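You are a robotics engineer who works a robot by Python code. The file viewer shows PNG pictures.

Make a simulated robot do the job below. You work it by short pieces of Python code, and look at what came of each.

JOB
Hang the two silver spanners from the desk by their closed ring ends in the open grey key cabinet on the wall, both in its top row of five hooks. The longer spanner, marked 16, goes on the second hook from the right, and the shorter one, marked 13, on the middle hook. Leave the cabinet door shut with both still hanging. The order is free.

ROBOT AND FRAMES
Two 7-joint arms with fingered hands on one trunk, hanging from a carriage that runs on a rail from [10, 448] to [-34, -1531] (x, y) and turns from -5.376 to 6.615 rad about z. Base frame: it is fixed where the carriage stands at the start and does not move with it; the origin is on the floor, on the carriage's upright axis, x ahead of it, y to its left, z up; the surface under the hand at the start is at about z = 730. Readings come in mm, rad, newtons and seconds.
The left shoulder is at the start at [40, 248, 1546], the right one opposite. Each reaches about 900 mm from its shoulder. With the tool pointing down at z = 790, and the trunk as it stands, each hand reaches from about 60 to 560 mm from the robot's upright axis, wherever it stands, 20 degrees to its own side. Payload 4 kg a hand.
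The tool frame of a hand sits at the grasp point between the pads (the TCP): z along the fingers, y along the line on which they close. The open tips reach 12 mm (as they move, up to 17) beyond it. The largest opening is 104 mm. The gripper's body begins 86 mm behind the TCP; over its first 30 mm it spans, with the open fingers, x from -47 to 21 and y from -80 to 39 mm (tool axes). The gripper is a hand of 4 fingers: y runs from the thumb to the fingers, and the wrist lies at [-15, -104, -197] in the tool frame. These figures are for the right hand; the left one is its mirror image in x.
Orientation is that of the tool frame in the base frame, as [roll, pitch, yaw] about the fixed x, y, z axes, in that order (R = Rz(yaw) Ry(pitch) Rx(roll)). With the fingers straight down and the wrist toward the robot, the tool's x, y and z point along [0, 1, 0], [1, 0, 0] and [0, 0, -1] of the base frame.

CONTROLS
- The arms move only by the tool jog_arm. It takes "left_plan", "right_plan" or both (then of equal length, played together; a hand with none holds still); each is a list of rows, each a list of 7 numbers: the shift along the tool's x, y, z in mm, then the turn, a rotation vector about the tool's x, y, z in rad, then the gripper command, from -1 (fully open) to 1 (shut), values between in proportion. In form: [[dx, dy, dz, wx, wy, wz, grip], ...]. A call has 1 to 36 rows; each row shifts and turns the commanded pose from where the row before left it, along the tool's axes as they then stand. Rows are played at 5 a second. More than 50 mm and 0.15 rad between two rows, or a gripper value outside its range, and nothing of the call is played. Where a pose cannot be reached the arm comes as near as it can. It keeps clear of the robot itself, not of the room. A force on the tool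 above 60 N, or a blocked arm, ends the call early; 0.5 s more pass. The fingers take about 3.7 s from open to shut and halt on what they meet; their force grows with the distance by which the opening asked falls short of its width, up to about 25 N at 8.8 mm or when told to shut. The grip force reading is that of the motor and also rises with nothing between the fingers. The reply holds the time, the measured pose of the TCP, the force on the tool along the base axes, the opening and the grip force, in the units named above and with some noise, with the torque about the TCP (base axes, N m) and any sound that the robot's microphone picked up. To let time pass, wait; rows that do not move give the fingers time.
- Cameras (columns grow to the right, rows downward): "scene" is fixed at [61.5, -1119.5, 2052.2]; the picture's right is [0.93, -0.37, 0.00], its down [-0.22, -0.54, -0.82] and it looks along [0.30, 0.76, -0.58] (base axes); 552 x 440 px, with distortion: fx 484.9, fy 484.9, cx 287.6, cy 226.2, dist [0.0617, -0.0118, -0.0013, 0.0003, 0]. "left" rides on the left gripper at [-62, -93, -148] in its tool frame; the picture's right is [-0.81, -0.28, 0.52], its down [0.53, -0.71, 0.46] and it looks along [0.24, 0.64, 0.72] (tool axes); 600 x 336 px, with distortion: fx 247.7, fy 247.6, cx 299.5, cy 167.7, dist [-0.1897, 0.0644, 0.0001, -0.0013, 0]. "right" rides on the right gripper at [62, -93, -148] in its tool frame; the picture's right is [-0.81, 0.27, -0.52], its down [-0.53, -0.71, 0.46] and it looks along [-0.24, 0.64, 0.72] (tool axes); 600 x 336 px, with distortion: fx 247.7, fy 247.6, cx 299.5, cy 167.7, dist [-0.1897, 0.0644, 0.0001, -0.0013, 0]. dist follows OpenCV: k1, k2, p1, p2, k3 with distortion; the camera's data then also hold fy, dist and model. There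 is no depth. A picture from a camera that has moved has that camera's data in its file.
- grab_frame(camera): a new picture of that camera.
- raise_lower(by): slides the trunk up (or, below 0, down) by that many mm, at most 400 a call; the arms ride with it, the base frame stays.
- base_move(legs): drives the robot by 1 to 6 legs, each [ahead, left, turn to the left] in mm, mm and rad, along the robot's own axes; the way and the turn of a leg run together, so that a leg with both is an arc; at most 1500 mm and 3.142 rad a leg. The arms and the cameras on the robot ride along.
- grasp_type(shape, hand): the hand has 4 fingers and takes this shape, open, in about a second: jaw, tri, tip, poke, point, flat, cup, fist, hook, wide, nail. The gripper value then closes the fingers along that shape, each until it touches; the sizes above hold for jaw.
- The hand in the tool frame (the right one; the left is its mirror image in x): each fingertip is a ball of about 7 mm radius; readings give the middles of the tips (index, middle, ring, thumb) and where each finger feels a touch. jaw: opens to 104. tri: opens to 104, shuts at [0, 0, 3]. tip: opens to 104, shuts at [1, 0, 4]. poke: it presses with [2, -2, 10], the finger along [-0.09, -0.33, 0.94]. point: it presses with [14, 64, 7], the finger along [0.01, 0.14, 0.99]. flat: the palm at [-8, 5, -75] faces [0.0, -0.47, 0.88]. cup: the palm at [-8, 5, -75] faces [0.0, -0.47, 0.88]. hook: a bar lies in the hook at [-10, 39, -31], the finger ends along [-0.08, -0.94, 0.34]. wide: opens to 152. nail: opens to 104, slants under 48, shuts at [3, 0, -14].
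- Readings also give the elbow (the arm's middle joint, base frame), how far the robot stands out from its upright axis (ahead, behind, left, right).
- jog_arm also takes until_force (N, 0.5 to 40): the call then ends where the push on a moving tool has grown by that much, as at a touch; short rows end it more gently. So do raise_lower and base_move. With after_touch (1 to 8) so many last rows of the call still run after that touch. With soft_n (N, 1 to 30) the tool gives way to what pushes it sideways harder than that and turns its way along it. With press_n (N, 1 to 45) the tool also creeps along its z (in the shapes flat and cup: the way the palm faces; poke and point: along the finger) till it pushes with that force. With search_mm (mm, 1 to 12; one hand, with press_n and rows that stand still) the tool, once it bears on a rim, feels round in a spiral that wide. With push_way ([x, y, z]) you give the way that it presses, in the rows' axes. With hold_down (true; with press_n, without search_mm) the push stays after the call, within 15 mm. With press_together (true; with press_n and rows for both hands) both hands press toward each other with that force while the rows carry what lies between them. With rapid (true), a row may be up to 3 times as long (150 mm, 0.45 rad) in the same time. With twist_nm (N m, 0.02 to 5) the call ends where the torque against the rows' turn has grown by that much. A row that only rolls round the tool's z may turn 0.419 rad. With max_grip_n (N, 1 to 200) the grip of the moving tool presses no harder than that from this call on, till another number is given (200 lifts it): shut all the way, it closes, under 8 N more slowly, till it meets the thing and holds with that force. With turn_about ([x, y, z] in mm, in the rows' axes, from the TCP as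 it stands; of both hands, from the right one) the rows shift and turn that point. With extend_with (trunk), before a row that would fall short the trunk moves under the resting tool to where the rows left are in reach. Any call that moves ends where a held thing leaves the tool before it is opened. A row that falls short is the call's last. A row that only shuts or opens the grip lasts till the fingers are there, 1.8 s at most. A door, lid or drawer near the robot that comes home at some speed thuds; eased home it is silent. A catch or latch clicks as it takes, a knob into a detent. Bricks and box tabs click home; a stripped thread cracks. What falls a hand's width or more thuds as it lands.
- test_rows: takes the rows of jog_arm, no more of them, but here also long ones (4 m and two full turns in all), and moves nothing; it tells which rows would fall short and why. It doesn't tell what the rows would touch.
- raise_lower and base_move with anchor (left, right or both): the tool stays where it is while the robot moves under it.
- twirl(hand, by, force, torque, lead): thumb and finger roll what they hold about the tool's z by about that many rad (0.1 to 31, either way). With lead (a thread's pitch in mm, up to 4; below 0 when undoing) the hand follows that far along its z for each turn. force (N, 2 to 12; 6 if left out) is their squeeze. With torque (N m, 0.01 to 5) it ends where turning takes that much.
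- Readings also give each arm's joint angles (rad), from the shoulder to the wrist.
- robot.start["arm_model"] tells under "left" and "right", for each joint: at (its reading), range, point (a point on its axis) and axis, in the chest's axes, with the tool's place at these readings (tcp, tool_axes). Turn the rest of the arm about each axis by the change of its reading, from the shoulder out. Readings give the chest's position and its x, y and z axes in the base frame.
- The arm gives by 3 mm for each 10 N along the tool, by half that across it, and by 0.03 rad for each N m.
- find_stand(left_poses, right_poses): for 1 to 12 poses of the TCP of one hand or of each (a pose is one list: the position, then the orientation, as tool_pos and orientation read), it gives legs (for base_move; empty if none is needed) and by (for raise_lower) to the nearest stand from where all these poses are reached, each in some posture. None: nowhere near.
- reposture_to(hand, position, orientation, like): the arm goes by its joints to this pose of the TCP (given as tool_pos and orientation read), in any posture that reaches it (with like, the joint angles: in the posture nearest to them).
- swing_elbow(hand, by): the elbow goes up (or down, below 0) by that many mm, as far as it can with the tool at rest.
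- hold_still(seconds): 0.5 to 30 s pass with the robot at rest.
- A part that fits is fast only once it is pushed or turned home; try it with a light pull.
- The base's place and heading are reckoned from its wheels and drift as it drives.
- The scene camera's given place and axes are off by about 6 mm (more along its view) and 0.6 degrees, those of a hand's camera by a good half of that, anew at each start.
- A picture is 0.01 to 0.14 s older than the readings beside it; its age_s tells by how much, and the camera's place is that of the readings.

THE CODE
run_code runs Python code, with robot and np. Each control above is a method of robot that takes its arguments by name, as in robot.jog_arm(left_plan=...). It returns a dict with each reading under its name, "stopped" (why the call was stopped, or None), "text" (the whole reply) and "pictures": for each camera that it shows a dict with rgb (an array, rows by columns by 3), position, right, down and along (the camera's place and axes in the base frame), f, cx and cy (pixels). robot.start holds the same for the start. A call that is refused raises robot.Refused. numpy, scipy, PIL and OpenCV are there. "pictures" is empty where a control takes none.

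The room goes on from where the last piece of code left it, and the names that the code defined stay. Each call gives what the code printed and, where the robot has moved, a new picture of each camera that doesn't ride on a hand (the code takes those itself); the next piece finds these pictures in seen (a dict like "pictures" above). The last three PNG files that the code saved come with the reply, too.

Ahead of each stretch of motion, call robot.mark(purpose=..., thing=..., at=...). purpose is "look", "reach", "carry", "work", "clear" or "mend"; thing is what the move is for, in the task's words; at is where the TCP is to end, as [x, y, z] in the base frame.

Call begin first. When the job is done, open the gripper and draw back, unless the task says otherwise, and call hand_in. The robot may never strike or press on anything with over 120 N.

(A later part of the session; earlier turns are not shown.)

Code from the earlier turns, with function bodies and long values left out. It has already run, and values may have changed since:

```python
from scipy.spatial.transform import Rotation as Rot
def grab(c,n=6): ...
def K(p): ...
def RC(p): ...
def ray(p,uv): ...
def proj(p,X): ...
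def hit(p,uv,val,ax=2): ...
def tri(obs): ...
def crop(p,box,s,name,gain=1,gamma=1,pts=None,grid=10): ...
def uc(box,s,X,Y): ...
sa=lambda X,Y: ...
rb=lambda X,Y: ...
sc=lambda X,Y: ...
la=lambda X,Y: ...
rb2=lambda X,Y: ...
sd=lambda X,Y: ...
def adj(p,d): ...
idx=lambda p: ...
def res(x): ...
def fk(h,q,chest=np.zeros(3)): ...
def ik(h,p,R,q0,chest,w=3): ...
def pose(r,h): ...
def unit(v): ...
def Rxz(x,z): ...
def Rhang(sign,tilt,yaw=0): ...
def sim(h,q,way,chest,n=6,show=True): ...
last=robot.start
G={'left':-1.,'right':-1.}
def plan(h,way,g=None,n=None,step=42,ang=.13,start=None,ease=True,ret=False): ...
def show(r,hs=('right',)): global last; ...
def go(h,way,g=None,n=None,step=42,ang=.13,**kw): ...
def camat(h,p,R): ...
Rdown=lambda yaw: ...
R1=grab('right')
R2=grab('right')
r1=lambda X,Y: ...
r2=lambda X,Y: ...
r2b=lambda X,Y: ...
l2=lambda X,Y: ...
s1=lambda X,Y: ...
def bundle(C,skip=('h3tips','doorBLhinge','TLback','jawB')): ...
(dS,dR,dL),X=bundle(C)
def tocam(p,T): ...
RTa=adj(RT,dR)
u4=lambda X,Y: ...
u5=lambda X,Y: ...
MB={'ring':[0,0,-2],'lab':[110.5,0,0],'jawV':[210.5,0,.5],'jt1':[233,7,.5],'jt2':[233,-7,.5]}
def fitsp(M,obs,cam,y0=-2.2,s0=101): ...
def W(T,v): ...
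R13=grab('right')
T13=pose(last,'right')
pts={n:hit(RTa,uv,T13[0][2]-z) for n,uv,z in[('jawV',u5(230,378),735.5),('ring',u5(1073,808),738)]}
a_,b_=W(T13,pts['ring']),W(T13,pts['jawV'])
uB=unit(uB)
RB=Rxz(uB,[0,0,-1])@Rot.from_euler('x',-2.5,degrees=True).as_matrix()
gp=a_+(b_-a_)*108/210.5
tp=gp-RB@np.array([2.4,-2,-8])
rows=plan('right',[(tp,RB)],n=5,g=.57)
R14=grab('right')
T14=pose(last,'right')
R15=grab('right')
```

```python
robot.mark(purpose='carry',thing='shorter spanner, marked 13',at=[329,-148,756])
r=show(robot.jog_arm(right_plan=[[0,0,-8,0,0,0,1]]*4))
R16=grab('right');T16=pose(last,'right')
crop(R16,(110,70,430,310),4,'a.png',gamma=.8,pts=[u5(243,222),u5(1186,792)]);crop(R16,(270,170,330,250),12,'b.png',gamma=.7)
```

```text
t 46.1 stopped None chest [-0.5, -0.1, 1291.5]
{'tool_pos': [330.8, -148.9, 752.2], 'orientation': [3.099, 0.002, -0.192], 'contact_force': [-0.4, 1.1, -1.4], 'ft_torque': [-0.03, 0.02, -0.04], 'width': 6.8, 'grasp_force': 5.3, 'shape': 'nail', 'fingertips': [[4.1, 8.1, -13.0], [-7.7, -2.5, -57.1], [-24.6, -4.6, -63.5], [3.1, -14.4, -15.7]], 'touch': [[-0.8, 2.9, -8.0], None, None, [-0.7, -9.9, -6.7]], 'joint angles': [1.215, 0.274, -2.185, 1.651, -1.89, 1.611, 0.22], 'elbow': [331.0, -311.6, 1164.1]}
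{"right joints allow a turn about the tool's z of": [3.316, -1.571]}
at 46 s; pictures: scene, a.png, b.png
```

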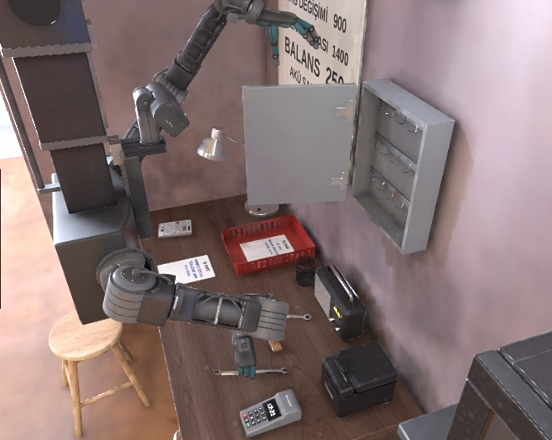

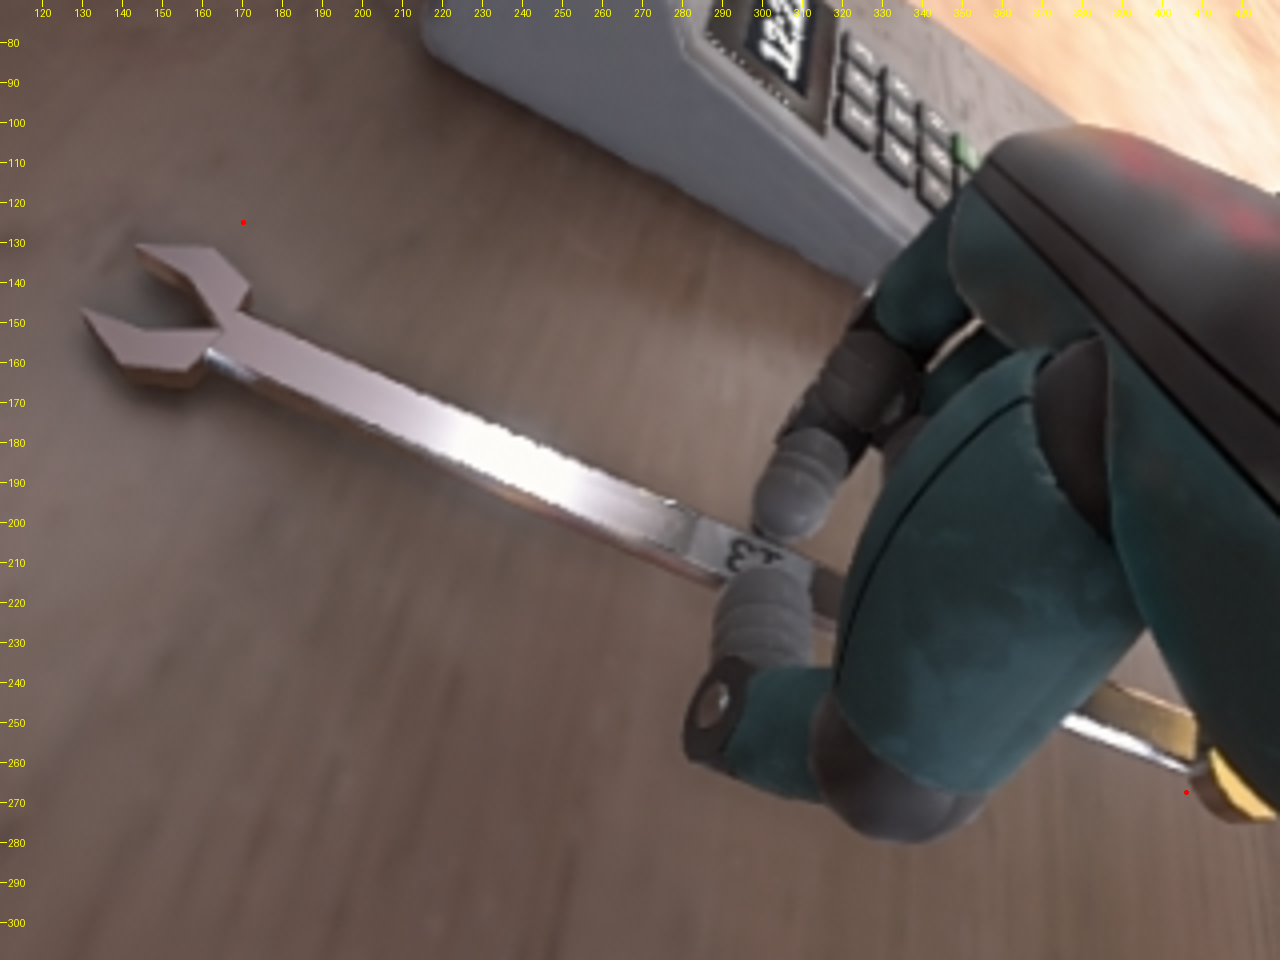

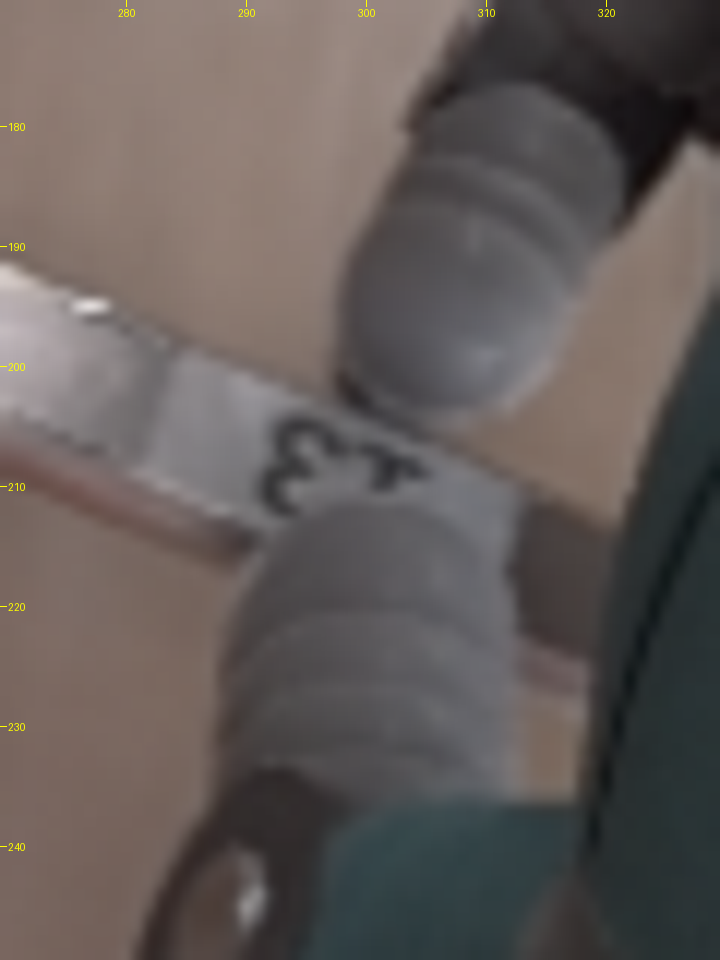

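```python
o,Rs=fitsp(MB,{'jawV':u5(221,327),'lab':u5(752,554),'jt1':u5(134,243),'jt2':u5(81,309),'ring':u5(1256,762)},RTa,s0=108)
OB={k:W(T16,o[k]) for k in o}
for k in o:print(k,o[k].round(1),OB[k].round(1))
S16=grab('scene');crop(S16,(200,330,310,400),9,'a.png',pts=proj(adj(S16,dS),list(OB.values())));crop(S16,(30,170,330,400),4,'b.png',grid=20)
ch=np.array(last['chest position']);qL=np.array(last['left_joint angles']);qR=np.array(last['right_joint angles'])
def body(h,q):
    p,R,pts=fk(h,q,ch);s=1 if h=='right' else -1;w=lambda v:p+R@np.array([s*v[0],v[1],v[2]])
    return {'upper':(pts[1],pts[3],60),'fore':(pts[3],pts[5],48),'wrist':(pts[5],w([-15,-45,-118]),42),'palm':(w([-12,-30,-105]),w([-12,25,-55]),36),'fing':(w([0,35,-40]),w([0,0,0]),14),'cam':(w([62,-93,-148]),w([66,-103,-160]),28)}
def sdist(a,b):
    t=np.linspace(0,1,15)[:,None];A=a[0]+t*(a[1]-a[0]);B=b[0]+t*(b[1]-b[0]);return np.linalg.norm(A[:,None]-B[None],axis=2).min()-a[2]-b[2]
def gap(ql,qr):
    A,B=body('left',ql),body('right',qr);return sorted([(round(sdist(A[i],B[j])),i,j) for i in A for j in B])[:3]
ax=unit(OB['jawV']-OB['ring']);gl=OB['ring']+ax*22+[0,0,-4];uh=unit([ax[0],ax[1],0])
for sg,tl in[(-1,0),(-1,15),(1,20),(1,30)]:
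    z=np.sin(np.radians(tl))*uh+np.cos(np.radians(tl))*np.array([0,0,-1]);Rl=Rxz(sg*uh,z);pl=gl-Rl@np.array([-3,-3,-15])
    way=[([480,300,1350],Rdown(40)),([380,220,1000],Rdown(70))] if sg<0 else [([480,300,1350],Rdown(70)),([380,260,1000],Rdown(170)),([290,50,860],Rdown(250))]
    q=sim('left',qL,way+[(pl,Rl)],ch);print(sg,tl,gap(q,qR))
```

```text
pinch [ 2.7 -1.7 -8.9] rot deg [-12.1 -11.9  -1.8] res [-0.3 -0.3 -0.7  2.6 -1.4  0.3  1.8 -1.2  0.6 -1.2  0.7 -0.4]
ring [-102.6    1.1  -33. ] [ 230.2 -129.1  785.5]
lab [ 5.1 -1.8 -8.4] [ 336.2 -147.8  760.5]
jawV [102.8  -4.7  12.7] [ 432.5 -164.4  739.1]
jt1 [125.3   1.4  15.9] [ 453.4 -174.9  736.1]
jt2 [124.3 -12.2  18.8] [ 455.  -161.4  732.7]
[ 480  300 1350] turn 1.2 q [ 2.14  1.01 -1.5   1.94 -1.76  1.98 -1.68] err 0.0 elbow [ 206.  507. 1400.] wrist [ 390.  244. 1547.]
[ 380  220 1000] turn 0.52 q [ 1.57  0.82 -1.88  2.31 -2.04  1.94 -0.42] err 0.0 elbow [ 282.  466. 1282.] wrist [ 330.  127. 1197.]
[ 249. -129.  762.] turn 0.18 q [ 0.85 -0.4  -1.99  1.1  -2.14  1.87  0.  ] err 0.0 elbow [ 248.   95. 1092.] wrist [ 216. -230.  959.]
-1 0 [(11, 'palm', 'palm'), (12, 'fore', 'fore'), (18, 'palm', 'wrist')]
[ 480  300 1350] turn 1.2 q [ 2.14  1.01 -1.5   1.94 -1.76  1.98 -1.68] err 0.0 elbow [ 206.  507. 1400.] wrist [ 390.  244. 1547.]
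[ 380  220 1000] turn 0.52 q [ 1.57  0.82 -1.88  2.31 -2.04  1.94 -0.42] err 0.0 elbow [ 282.  466. 1282.] wrist [ 330.  127. 1197.]
[ 253. -130.  761.] turn 0.32 q [ 0.82 -0.4  -2.06  1.18 -2.32  1.9   0.21] err 0.0 elbow [ 240.   96. 1084.] wrist [ 170. -222.  948.]
-1 15 [(25, 'palm', 'palm'), (31, 'palm', 'wrist'), (36, 'fing', 'palm')]
[ 480  300 1350] turn 1.7 q [ 2.5   0.8  -2.01  1.8  -1.52  2.01 -1.2 ] err 0.0 elbow [ 197.  463. 1480.] wrist [ 430.  207. 1547.]
[ 380  260 1000] turn 1.75 q [ 2.03  0.73 -2.41  1.87 -0.93  1.5   0.62] err 0.0 elbow [ 279.  448. 1385.] wrist [ 480.  227. 1197.]
[290  50 860] turn 1.4 q [ 1.8   0.41 -2.57  2.08 -0.73  0.13  1.82] err 0.1 elbow [ 342.  362. 1334.] wrist [ 340.  143. 1057.]
[ 259. -137.  764.] turn 0.39 q [ 0.59  0.32 -1.67  1.79 -2.84  0.75  3.  ] err 0.4 elbow [ 215.  320. 1026.] wrist [224. -25. 954.]
1 20 [(-4, 'palm', 'palm'), (1, 'wrist', 'wrist'), (7, 'palm', 'wrist')]
[ 480  300 1350] turn 1.7 q [ 2.5   0.8  -2.01  1.8  -1.52  2.01 -1.2 ] err 0.0 elbow [ 197.  463. 1480.] wrist [ 430.  207. 1547.]
[ 380  260 1000] turn 1.75 q [ 2.03  0.73 -2.41  1.87 -0.93  1.5   0.62] err 0.0 elbow [ 279.  448. 1385.] wrist [ 480.  227. 1197.]
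[290  50 860] turn 1.4 q [ 1.8   0.41 -2.57  2.08 -0.73  0.13  1.82] err 0.1 elbow [ 342.  362. 1334.] wrist [ 340.  143. 1057.]
[ 261. -137.  765.] turn 0.55 q [ 1.23 -0.03 -2.39  1.81 -0.13 -0.8   0.99] err 0.6 elbow [ 337.  218. 1162.] wrist [194. -20. 943.]
1 30 [(3, 'palm', 'palm'), (18, 'wrist', 'wrist'), (22, 'fing', 'palm')]
at 46 s; pictures: a.png, b.png
```

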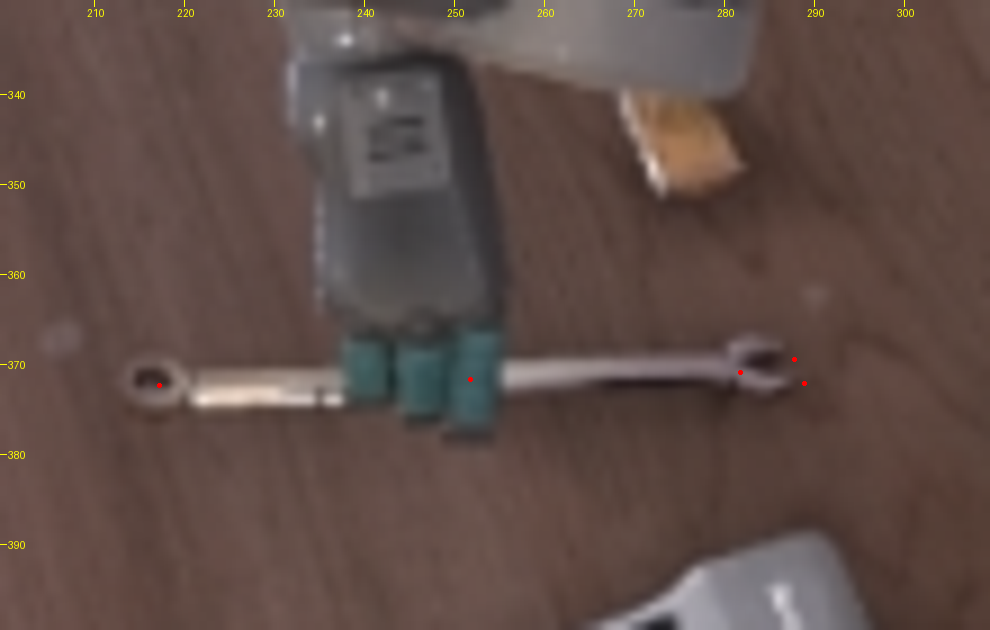

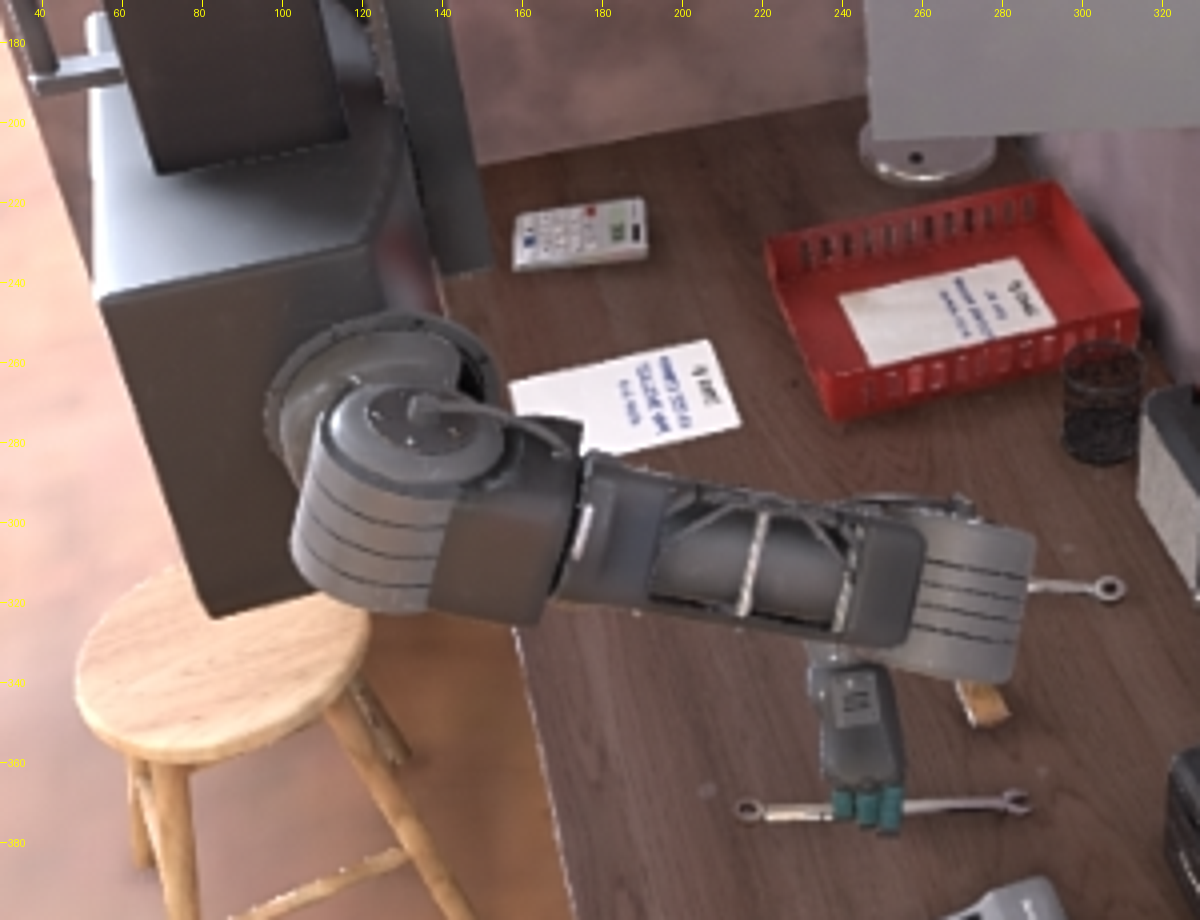

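```python
Sa=adj(S16,dS)
print([hit(Sa,uc((30,170),4,*u),730).round() for u in[(513,628),(545,775),(576,918)]],[hit(adj(R2,dR),u,730).round() for u in[(395.5,232),(403,334)]],[hit(adj(R1,dR),u,730).round() for u in[(309,205),(305,334)]])
p,R=pose(last,'right');uh=unit([ax[0],ax[1],0])
pe=p-uh*222;pe[2]=728;pg=OB['ring']-uh*222+uh*57;pg[2]=733
for cz in(1291,1380,1450):
    ch=np.array([0,0,float(cz)]);q=ik('right',p,R,qR,ch)[0];sim('right',q,[(pe,R),(pg+[0,0,30],Rxz(uh,[0,0,-1])),(pg,Rxz(uh,[0,0,-1])),(pg+[120,-30,100],Rxz(uh,[0,0,-1]))],ch)
ch=np.array(last['chest position'])
print(robot.test_rows(right_plan=plan('right',[(pe,R),(pg+[0,0,30],Rxz(uh,[0,0,-1])),(pg,None)]))['text'])
print(hit(Sa,(83,324),-94,0),hit(Sa,(55,244),-94,0))
```

```text
[array([ 91., 185., 730.]), array([ 89.,  12., 730.]), array([  87., -132.,  730.])] [array([  80., -213.,  730.]), array([ 92., -63., 730.])] [array([  85., -359.,  730.]), array([ 88., -54., 730.])]
[ 112. -111.  728.] turn 0.0 q [ 0.93  0.12 -2.29  1.86 -2.01  1.67  0.74] err 0.0 elbow [ 288. -263. 1080.] wrist [119.   3. 921.]
[  68. -101.  763.] turn 0.05 q [ 0.9   0.09 -2.3   2.   -2.03  1.72  0.89] err 0.0 elbow [ 283. -253. 1074.] wrist [ 71.   5. 960.]
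[  68. -101.  733.] turn 0.0 q [ 0.87  0.07 -2.33  1.91 -2.06  1.68  0.84] err 0.0 elbow [ 275. -250. 1065.] wrist [ 71.   5. 930.]
[ 188. -131.  833.] turn 0.0 q [ 1.21  0.31 -2.16  2.16 -1.89  1.76  0.65] err 0.0 elbow [ 330. -322. 1162.] wrist [ 191.  -25. 1030.]
[ 112. -111.  728.] turn 0.0 q [ 0.78  0.06 -2.35  1.54 -2.09  1.54  0.61] err 0.0 elbow [ 253. -245. 1134.] wrist [119.   3. 921.]
[  68. -101.  763.] turn 0.05 q [ 0.78  0.05 -2.36  1.71 -2.13  1.59  0.75] err 0.0 elbow [ 252. -244. 1133.] wrist [ 71.   5. 960.]
[  68. -101.  733.] turn 0.0 q [ 0.73  0.03 -2.38  1.59 -2.15  1.54  0.71] err 0.0 elbow [ 240. -238. 1123.] wrist [ 71.   5. 930.]
[ 188. -131.  833.] turn 0.0 q [ 1.08  0.24 -2.26  1.91 -2.01  1.63  0.58] err 0.0 elbow [ 313. -303. 1211.] wrist [ 191.  -25. 1030.]
[ 112. -111.  728.] turn 0.0 q [ 0.64 -0.02 -2.37  1.21 -2.12  1.42  0.48] err 0.0 elbow [ 215. -221. 1176.] wrist [119.   3. 921.]
[  68. -101.  763.] turn 0.05 q [ 0.66  0.   -2.39  1.42 -2.17  1.47  0.64] err 0.0 elbow [ 220. -228. 1179.] wrist [ 71.   5. 960.]
[  68. -101.  733.] turn 0.0 q [ 0.6  -0.03 -2.41  1.28 -2.18  1.41  0.58] err 0.0 elbow [ 203. -219. 1169.] wrist [ 71.   5. 930.]
[ 188. -131.  833.] turn 0.0 q [ 0.96  0.18 -2.31  1.67 -2.07  1.52  0.5 ] err 0.0 elbow [ 294. -283. 1248.] wrist [ 191.  -25. 1030.]
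every row is in reach
right fingertips at the last pose, as now bent (base frame): [[69.0, -108.0, 747.0], [59.0, -95.0, 791.0], [43.0, -90.0, 798.0], [72.0, -85.0, 749.0]]
[ -94.          -86.72274571 1087.01817039] [ -94.          -98.1926112  1358.76116555]
at 46 s; pictures: scene
```

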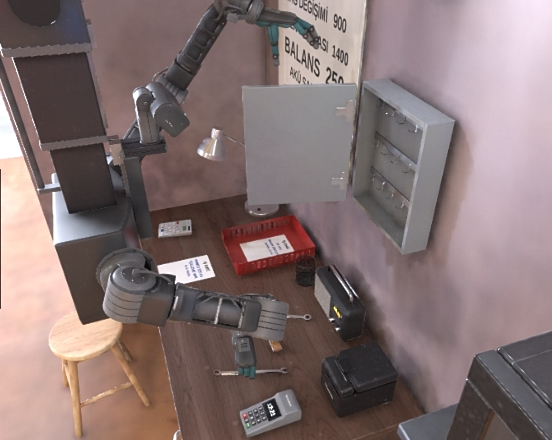

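```python
pe=p-uh*224;pe[2]=728.5
robot.mark(purpose='carry',thing='shorter spanner, marked 13',at=pe.tolist())
go('right',[(p+(pe-p)*.5+[0,0,2],R),(pe,R)],step=19)
R17=grab('right');T17=pose(last,'right')
crop(R17,(110,70,430,310),4,'a.png',gamma=.9)
```

```text
t 49.1 stopped None chest [-0.5, 0.0, 1291.7]
{'tool_pos': [110.3, -109.8, 728.5], 'orientation': [3.099, 0.0, -0.192], 'contact_force': [0.5, 0.2, 0.4], 'ft_torque': [0.02, -0.02, -0.01], 'width': 6.7, 'grasp_force': 4.7, 'shape': 'nail', 'fingertips': [[4.1, 8.1, -13.0], [-7.7, -2.5, -57.1], [-24.6, -4.6, -63.5], [3.1, -14.4, -15.7]], 'touch': [[0.2, 3.0, -8.8], None, None, [0.1, -9.0, -7.8]], 'joint angles': [0.885, 0.141, -2.257, 1.852, -2.051, 1.712, 0.724], 'elbow': [279.0, -267.9, 1071.4]}
{"right joints allow a turn about the tool's z of": [2.967, -1.222]}
at 49 s; pictures: scene, a.png
```

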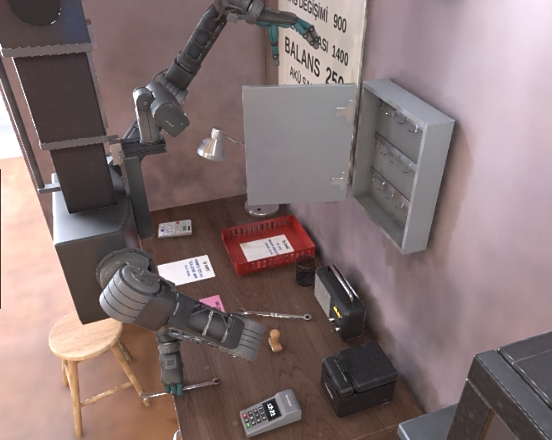

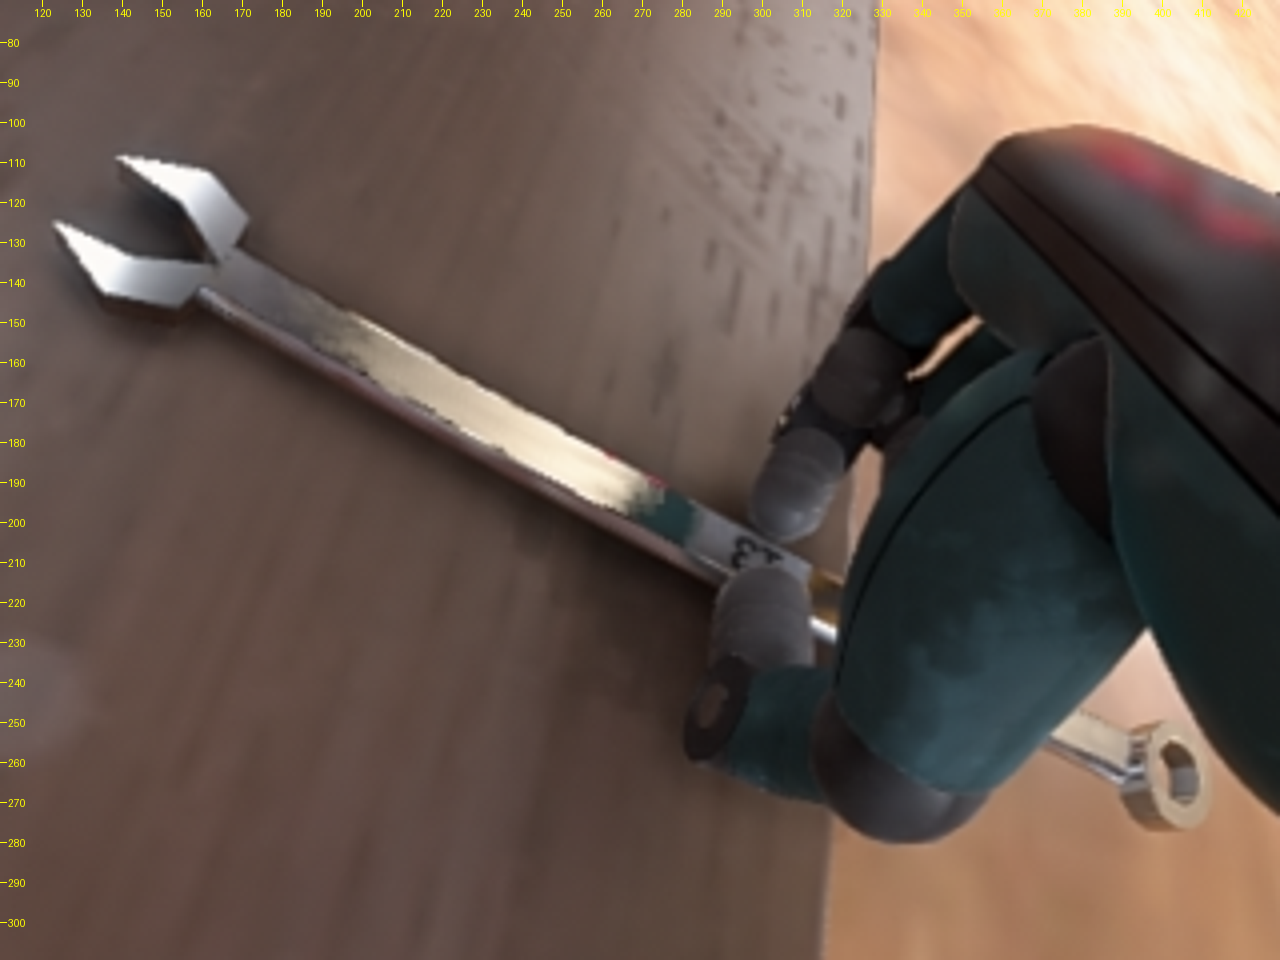

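```python
print([hit(adj(R17,dR),u5(*u),730).round(1) for u in[(877,50),(850,500),(822,950)]])
o,Rs=fitsp(MB,{'jawV':u5(216,265),'lab':u5(753,553),'jt1':u5(114,156),'jt2':u5(52,222),'ring':u5(1177,774)},RTa,s0=108)
OB={k:W(T17,o[k]) for k in o};print(OB)
uB=OB['jawV']-OB['ring'];uB[2]=0;uB=unit(uB);RB=Rxz(uB,[0,0,-1]);pg=OB['ring']+uB*62;pg[2]=756
robot.mark(purpose='reach',thing='shorter spanner, marked 13',at=[pg[0],pg[1],731])
last=robot.jog_arm(right_plan=[[0,0,2,0,0,0,1],[0,0,0,0,0,0,.55]])
p,R=pose(last,'right')
go('right',[(p+[-6,1,16],R),(pg,RB)],g=.3,step=22)
r=show(robot.grasp_type(shape='tri',hand='right'));G['right']=-1.
R18=grab('right');T18=pose(last,'right')
crop(R18,(60,60,400,310),3,'a.png',gamma=.9)
```

```text
[array([  85.7, -302. ,  730. ]), array([  90.5, -132.2,  730. ]), array([ 91.5, -46.6, 730. ])]
pinch [ 2.5 -1.5 -8.8] rot deg [-9.3 -0.1 -3.3] res [-1.2 -1.3 -0.2  2.5 -0.7  0.2  1.7 -0.1  0.4 -1.   1.  -0.3]
{'ring': array([  6.12614682, -93.65650012, 739.61555409]), 'lab': array([ 115.57646546, -108.790897  ,  737.20147466]), 'jawV': array([ 214.66732046, -122.22363883,  736.29930892]), 'jt1': array([ 236.05837117, -132.01643665,  737.63124746]), 'jt2': array([ 237.87416114, -118.43030792,  734.78168382])}
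t 51.8 stopped None chest [-0.4, 0.1, 1291.7]
{'tool_pos': [66.5, -103.0, 757.0], 'orientation': [3.138, 0.001, -0.135], 'contact_force': [-0.7, -0.6, 0.2], 'ft_torque': [0.03, -0.03, 0.03], 'width': 35.6, 'grasp_force': 0.0, 'shape': 'nail', 'fingertips': [[2.0, 24.5, -13.5], [-8.0, -3.9, -46.7], [-24.8, -7.4, -56.7], [1.3, -26.5, -15.2]], 'joint angles': [0.86, 0.106, -2.286, 1.981, -2.086, 1.761, 0.836], 'elbow': [274.3, -259.8, 1066.5]}
{"right joints allow a turn about the tool's z of": [2.967, -1.047]}
t 52.7 stopped None chest [-0.5, 0.0, 1291.7]
{'tool_pos': [66.9, -103.1, 757.0], 'orientation': [3.14, -0.001, -0.137], 'contact_force': [0.7, 0.4, 0.0], 'ft_torque': [-0.01, 0.04, 0.0], 'width': 95.7, 'grasp_force': 0.0, 'shape': 'tri', 'fingertips': [[8.2, 59.1, 2.8], [-9.1, 52.8, 3.8], [-24.8, -7.4, -56.7], [1.9, -58.3, 2.0]], 'joint angles': [0.86, 0.108, -2.286, 1.983, -2.087, 1.761, 0.84], 'elbow': [274.3, -259.8, 1066.5]}
at 53 s; pictures: scene, a.png
```

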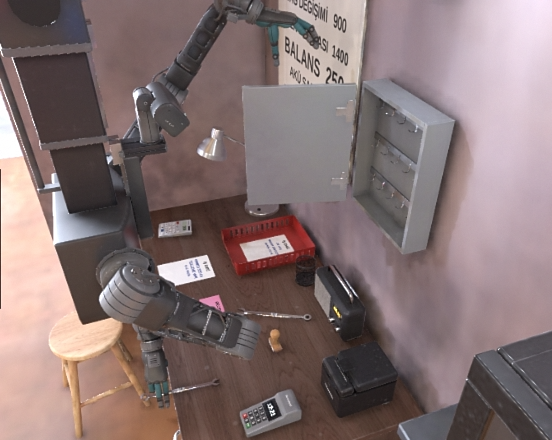

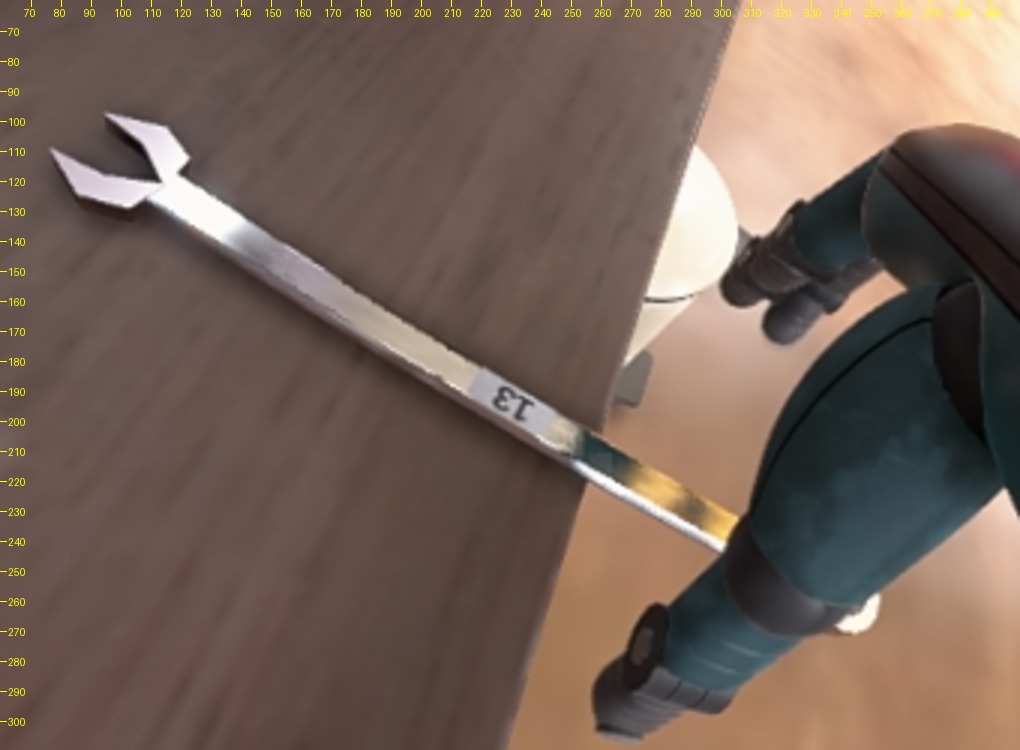

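```python
u6=lambda X,Y:uc((60,60),3,X,Y)
pts={n:hit(RTa,uv,T18[0][2]-z) for n,uv,z in[('jawV',u6(164,185),735.3),('lab',u6(513,402),735.3),('edge1',u6(605,410),730),('edge2',u6(560,575),730)]};print(pts)
uB=W(T18,pts['jawV'])-W(T18,pts['lab']);uB[2]=0;uB=unit(uB);RB=Rxz(uB,[0,0,-1]);pg=W(T18,pts['lab'])-uB*49;pg[2]=731.5;print(pg,uB)
rows=plan('right',[(pg,RB)],n=5,ease=False)
for x,g in zip(rows,[.1,.25,.4,.5,.55]):x[6]=g
r=show(robot.jog_arm(right_plan=[[0,0,0,0,0,0,0]]+rows));G['right']=.55
R19=grab('right');T19=pose(last,'right')
crop(R19,(200,140,400,290),5,'a.png',gamma=.9,pts=proj(RTa,[[x,0,T19[0][2]-735.3] for x in range(-100,130,20)]))
```

```text
{'jawV': array([146.80131 ,  -1.268345,  21.7     ]), 'lab': array([47.93048821, -1.05491428, 21.7       ]), 'edge1': array([24.52461767, 14.1527657 , 27.        ]), 'edge2': array([ 17.60973691, -32.61303304,  27.        ])}
[  65.98700252 -102.05090314  731.5       ] [ 0.99092268 -0.13443308  0.        ]
t 55.7 stopped None chest [-0.5, 0.0, 1292.0]
{'tool_pos': [65.4, -102.7, 731.6], 'orientation': [3.14, -0.001, -0.137], 'contact_force': [-0.5, -0.7, -0.4], 'ft_torque': [-0.01, 0.02, 0.01], 'width': 24.8, 'grasp_force': 0.0, 'shape': 'tri', 'fingertips': [[9.2, 18.8, 3.4], [-8.7, 19.6, 3.8], [-24.8, -7.4, -56.7], [-0.2, -20.9, 3.0]], 'joint angles': [0.805, 0.117, -2.286, 1.904, -2.142, 1.745, 0.789], 'elbow': [258.7, -261.3, 1054.9]}
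{"right joints allow a turn about the tool's z of": [2.967, -1.222]}
at 56 s; pictures: scene, a.png
```

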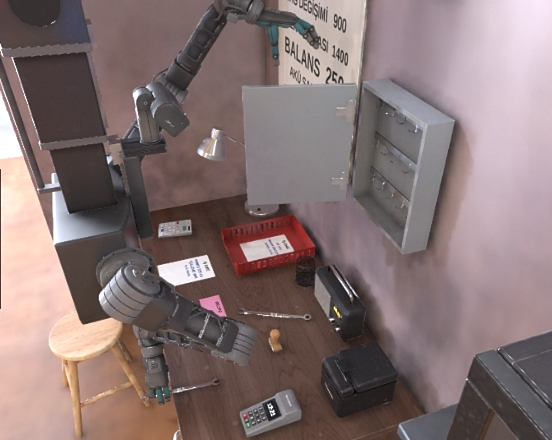

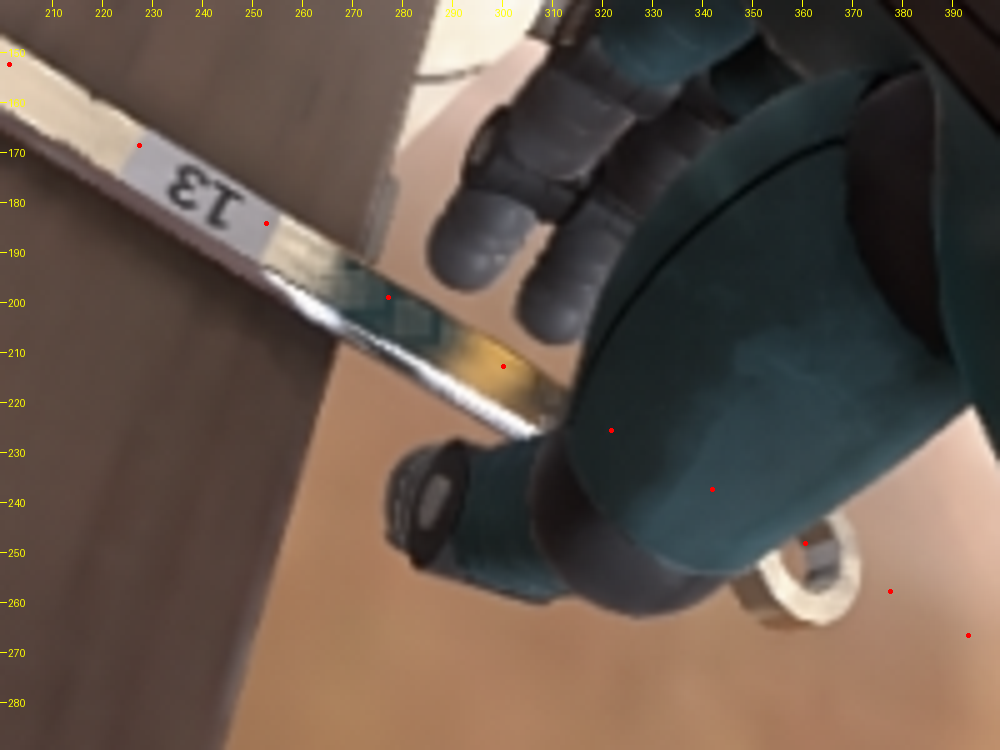

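```python
r=show(robot.jog_arm(right_plan=[[3,0.5,0,0,0,0,.62],[0,0,0,0,0,0,1],[0,0,0,0,0,0,1]],max_grip_n=18));G['right']=1.
R20=grab('right');T20=pose(last,'right')
crop(R20,(60,60,400,310),3,'a.png',gamma=.9)
if last['right_grasp_force']>10 and sum(t is not None for t in last.get('right_touch',[]))>=3:
    robot.mark(purpose='carry',thing='shorter spanner, marked 13',at=[100,-108,770])
    r=show(robot.jog_arm(right_plan=[[0,0,-8,0,0,0,1],[2,0,-10,0,0,0,1],[10,0,-12,0,0,0,1],[18,0,-10,0,0,0,1]]))
    R21=grab('right');T21=pose(last,'right')
    crop(R21,(60,60,400,310),3,'b.png',gamma=.9)
```

```text
t 57.6 stopped None chest [-0.5, 0.0, 1292.0]
{'tool_pos': [69.1, -103.9, 732.9], 'orientation': [3.14, -0.001, -0.137], 'contact_force': [0.3, 0.1, 0.1], 'mean force': [0.08, -0.16, -0.4], 'ft_torque': [0.03, -0.02, 0.0], 'width': 3.3, 'grasp_force': 17.7, 'shape': 'tri', 'fingertips': [[8.3, 6.1, 3.6], [-9.3, 3.8, 0.7], [-25.2, -7.2, -62.8], [0.9, -1.3, -0.2]], 'touch': [[9.7, 11.2, -17.3], None, None, None], 'joint angles': [0.812, 0.122, -2.285, 1.906, -2.142, 1.744, 0.785], 'elbow': [261.4, -265.7, 1051.1]}
{"right joints allow a turn about the tool's z of": [2.967, -1.222]}
at 58 s; pictures: scene, a.png
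```

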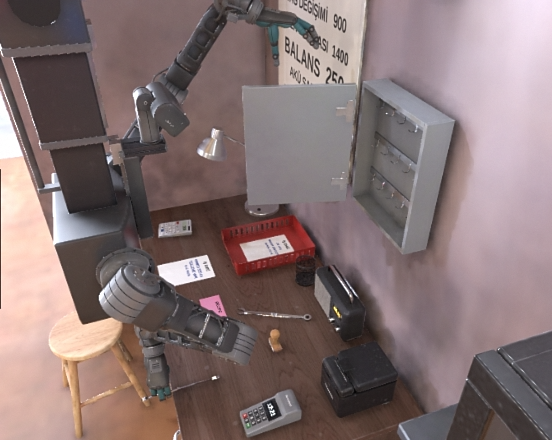

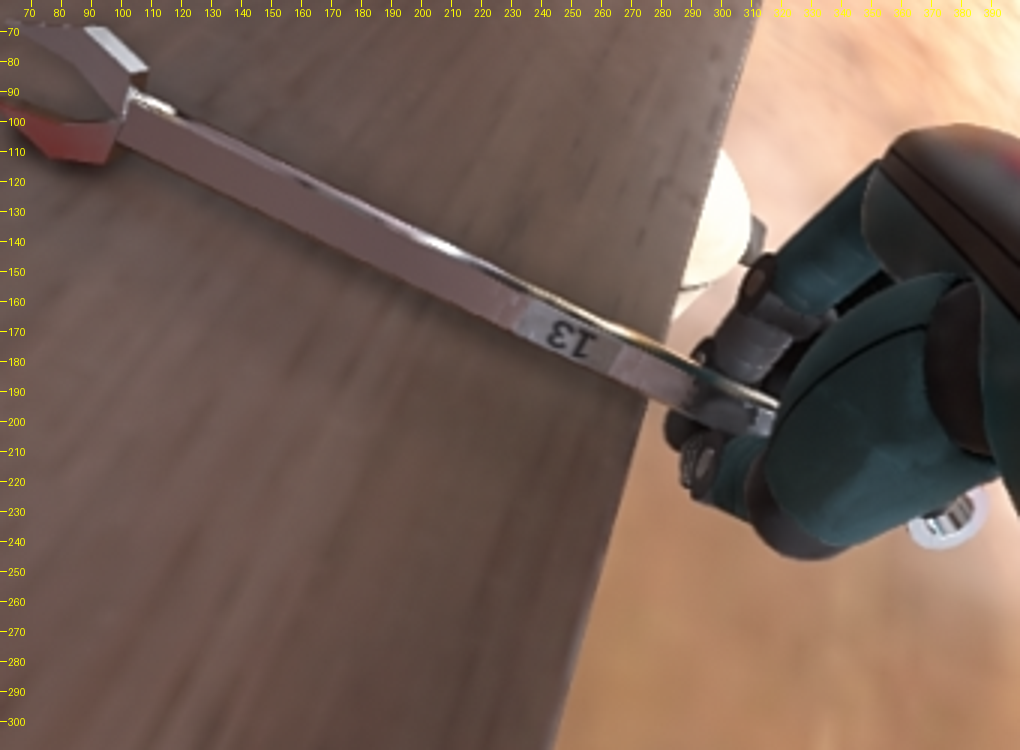

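```python
r=show(robot.hold_still(seconds=0.5))
R21=grab('right');T21=pose(last,'right');S21=grab('scene')
crop(R21,(30,40,410,290),3,'a.png',gamma=.9);crop(R21,(260,150,400,260),8,'b.png',gamma=.7);crop(S21,(125,350,235,420),10,'c.png')
```

```text
t 58.1 stopped None chest [-0.5, 0.0, 1292.0]
{'tool_pos': [69.2, -103.9, 732.9], 'orientation': [3.14, -0.001, -0.137], 'contact_force': [0.5, -0.3, -0.5], 'mean force': [-0.05, -0.21, 0.21], 'ft_torque': [0.01, 0.0, 0.0], 'width': 1.9, 'grasp_force': 17.6, 'shape': 'tri', 'fingertips': [[9.3, 6.3, 3.0], [-10.0, 3.1, 1.5], [-25.2, -5.4, -64.8], [0.8, -0.8, -0.2]], 'touch': [[9.7, 11.8, -17.5], None, None, None], 'joint angles': [0.812, 0.12, -2.285, 1.906, -2.142, 1.744, 0.785], 'elbow': [261.4, -265.7, 1051.1]}
at 58 s; pictures: scene, a.png, b.png, c.png
```

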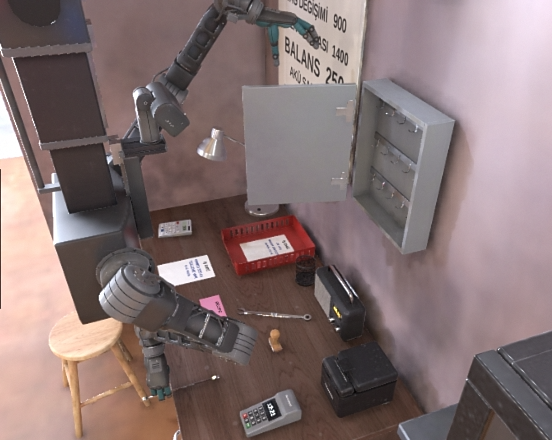

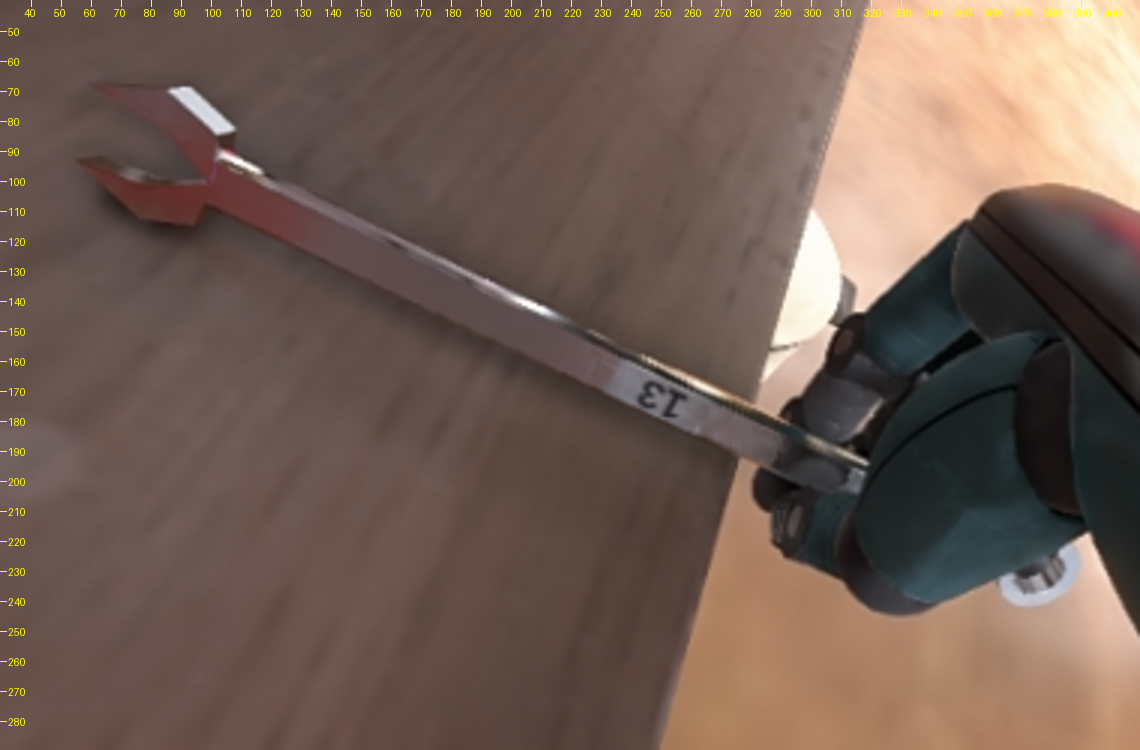

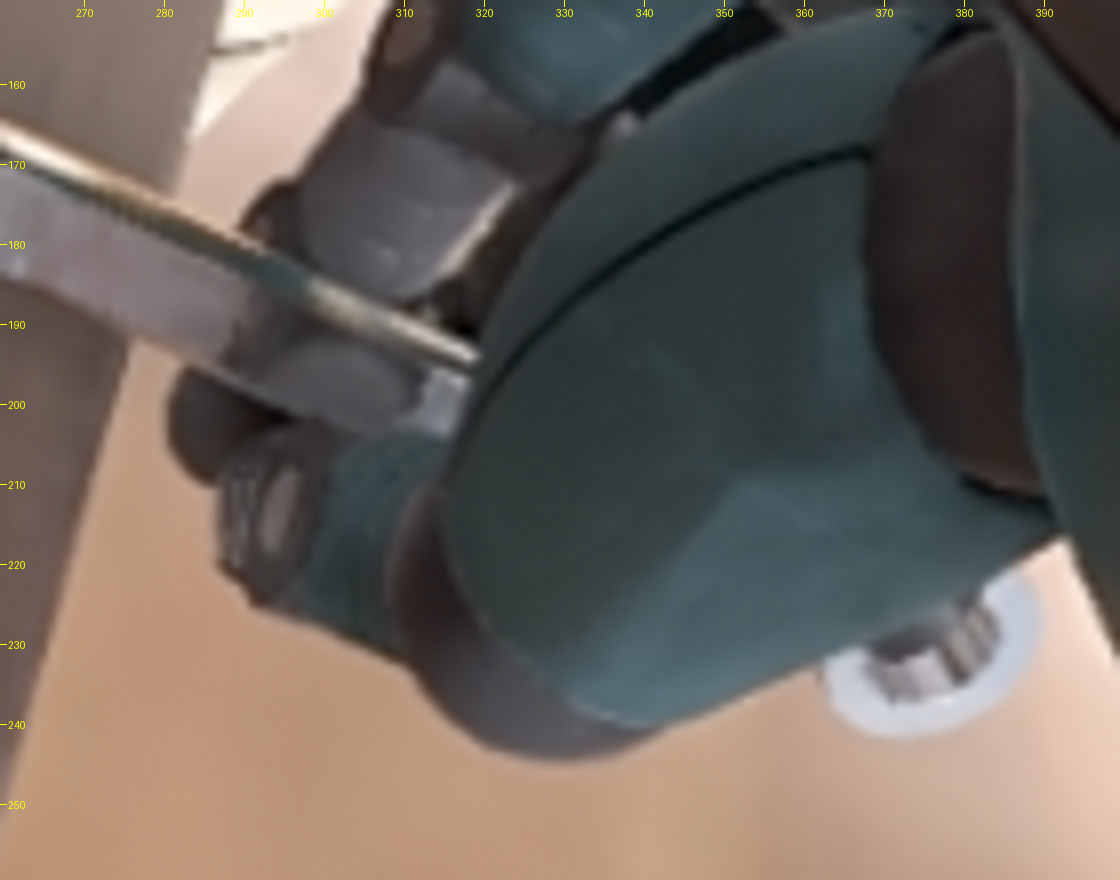

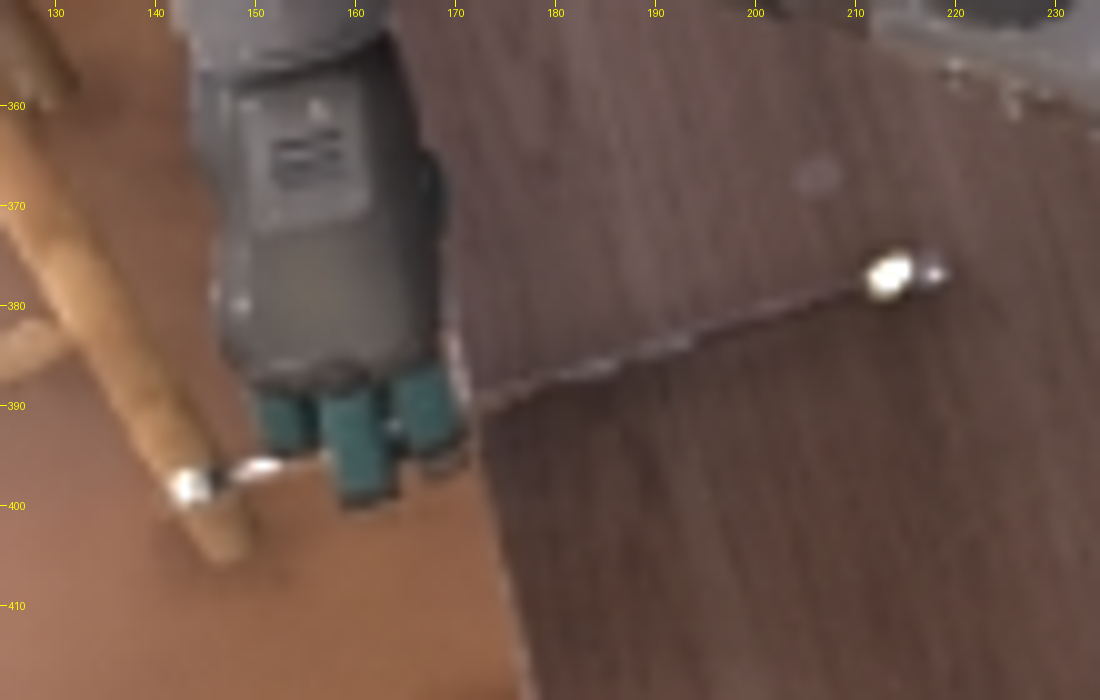

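```python
robot.mark(purpose='mend',thing='shorter spanner, marked 13',at=[69,-106,736])
r=show(robot.jog_arm(right_plan=[[0,.5,1,0,0,0,g] for g in(.9,.83,.76,.69,.6,.5)]));G['right']=.5
R22=grab('right');T22=pose(last,'right')
crop(R22,(30,40,410,290),3,'a.png',gamma=.9,pts=proj(RTa,[[x,0,T22[0][2]-735.3] for x in range(-100,170,20)]))
```

```text
t 59.8 stopped None chest [-0.5, 0.0, 1291.0]
{'tool_pos': [68.0, -106.1, 726.0], 'orientation': [3.14, -0.001, -0.137], 'contact_force': [0.3, 0.0, 0.2], 'ft_torque': [0.0, 0.01, 0.0], 'width': 26.8, 'grasp_force': 0.0, 'shape': 'tri', 'fingertips': [[9.4, 20.7, 3.9], [-8.7, 19.8, 4.4], [-25.0, -7.4, -55.7], [-0.9, -20.2, 3.2]], 'joint angles': [0.787, 0.141, -2.274, 1.894, -2.173, 1.752, 0.766], 'elbow': [256.4, -270.8, 1048.5]}
{"right joints allow a turn about the tool's z of": [3.665, -1.047]}
at 60 s; pictures: scene, a.png
```

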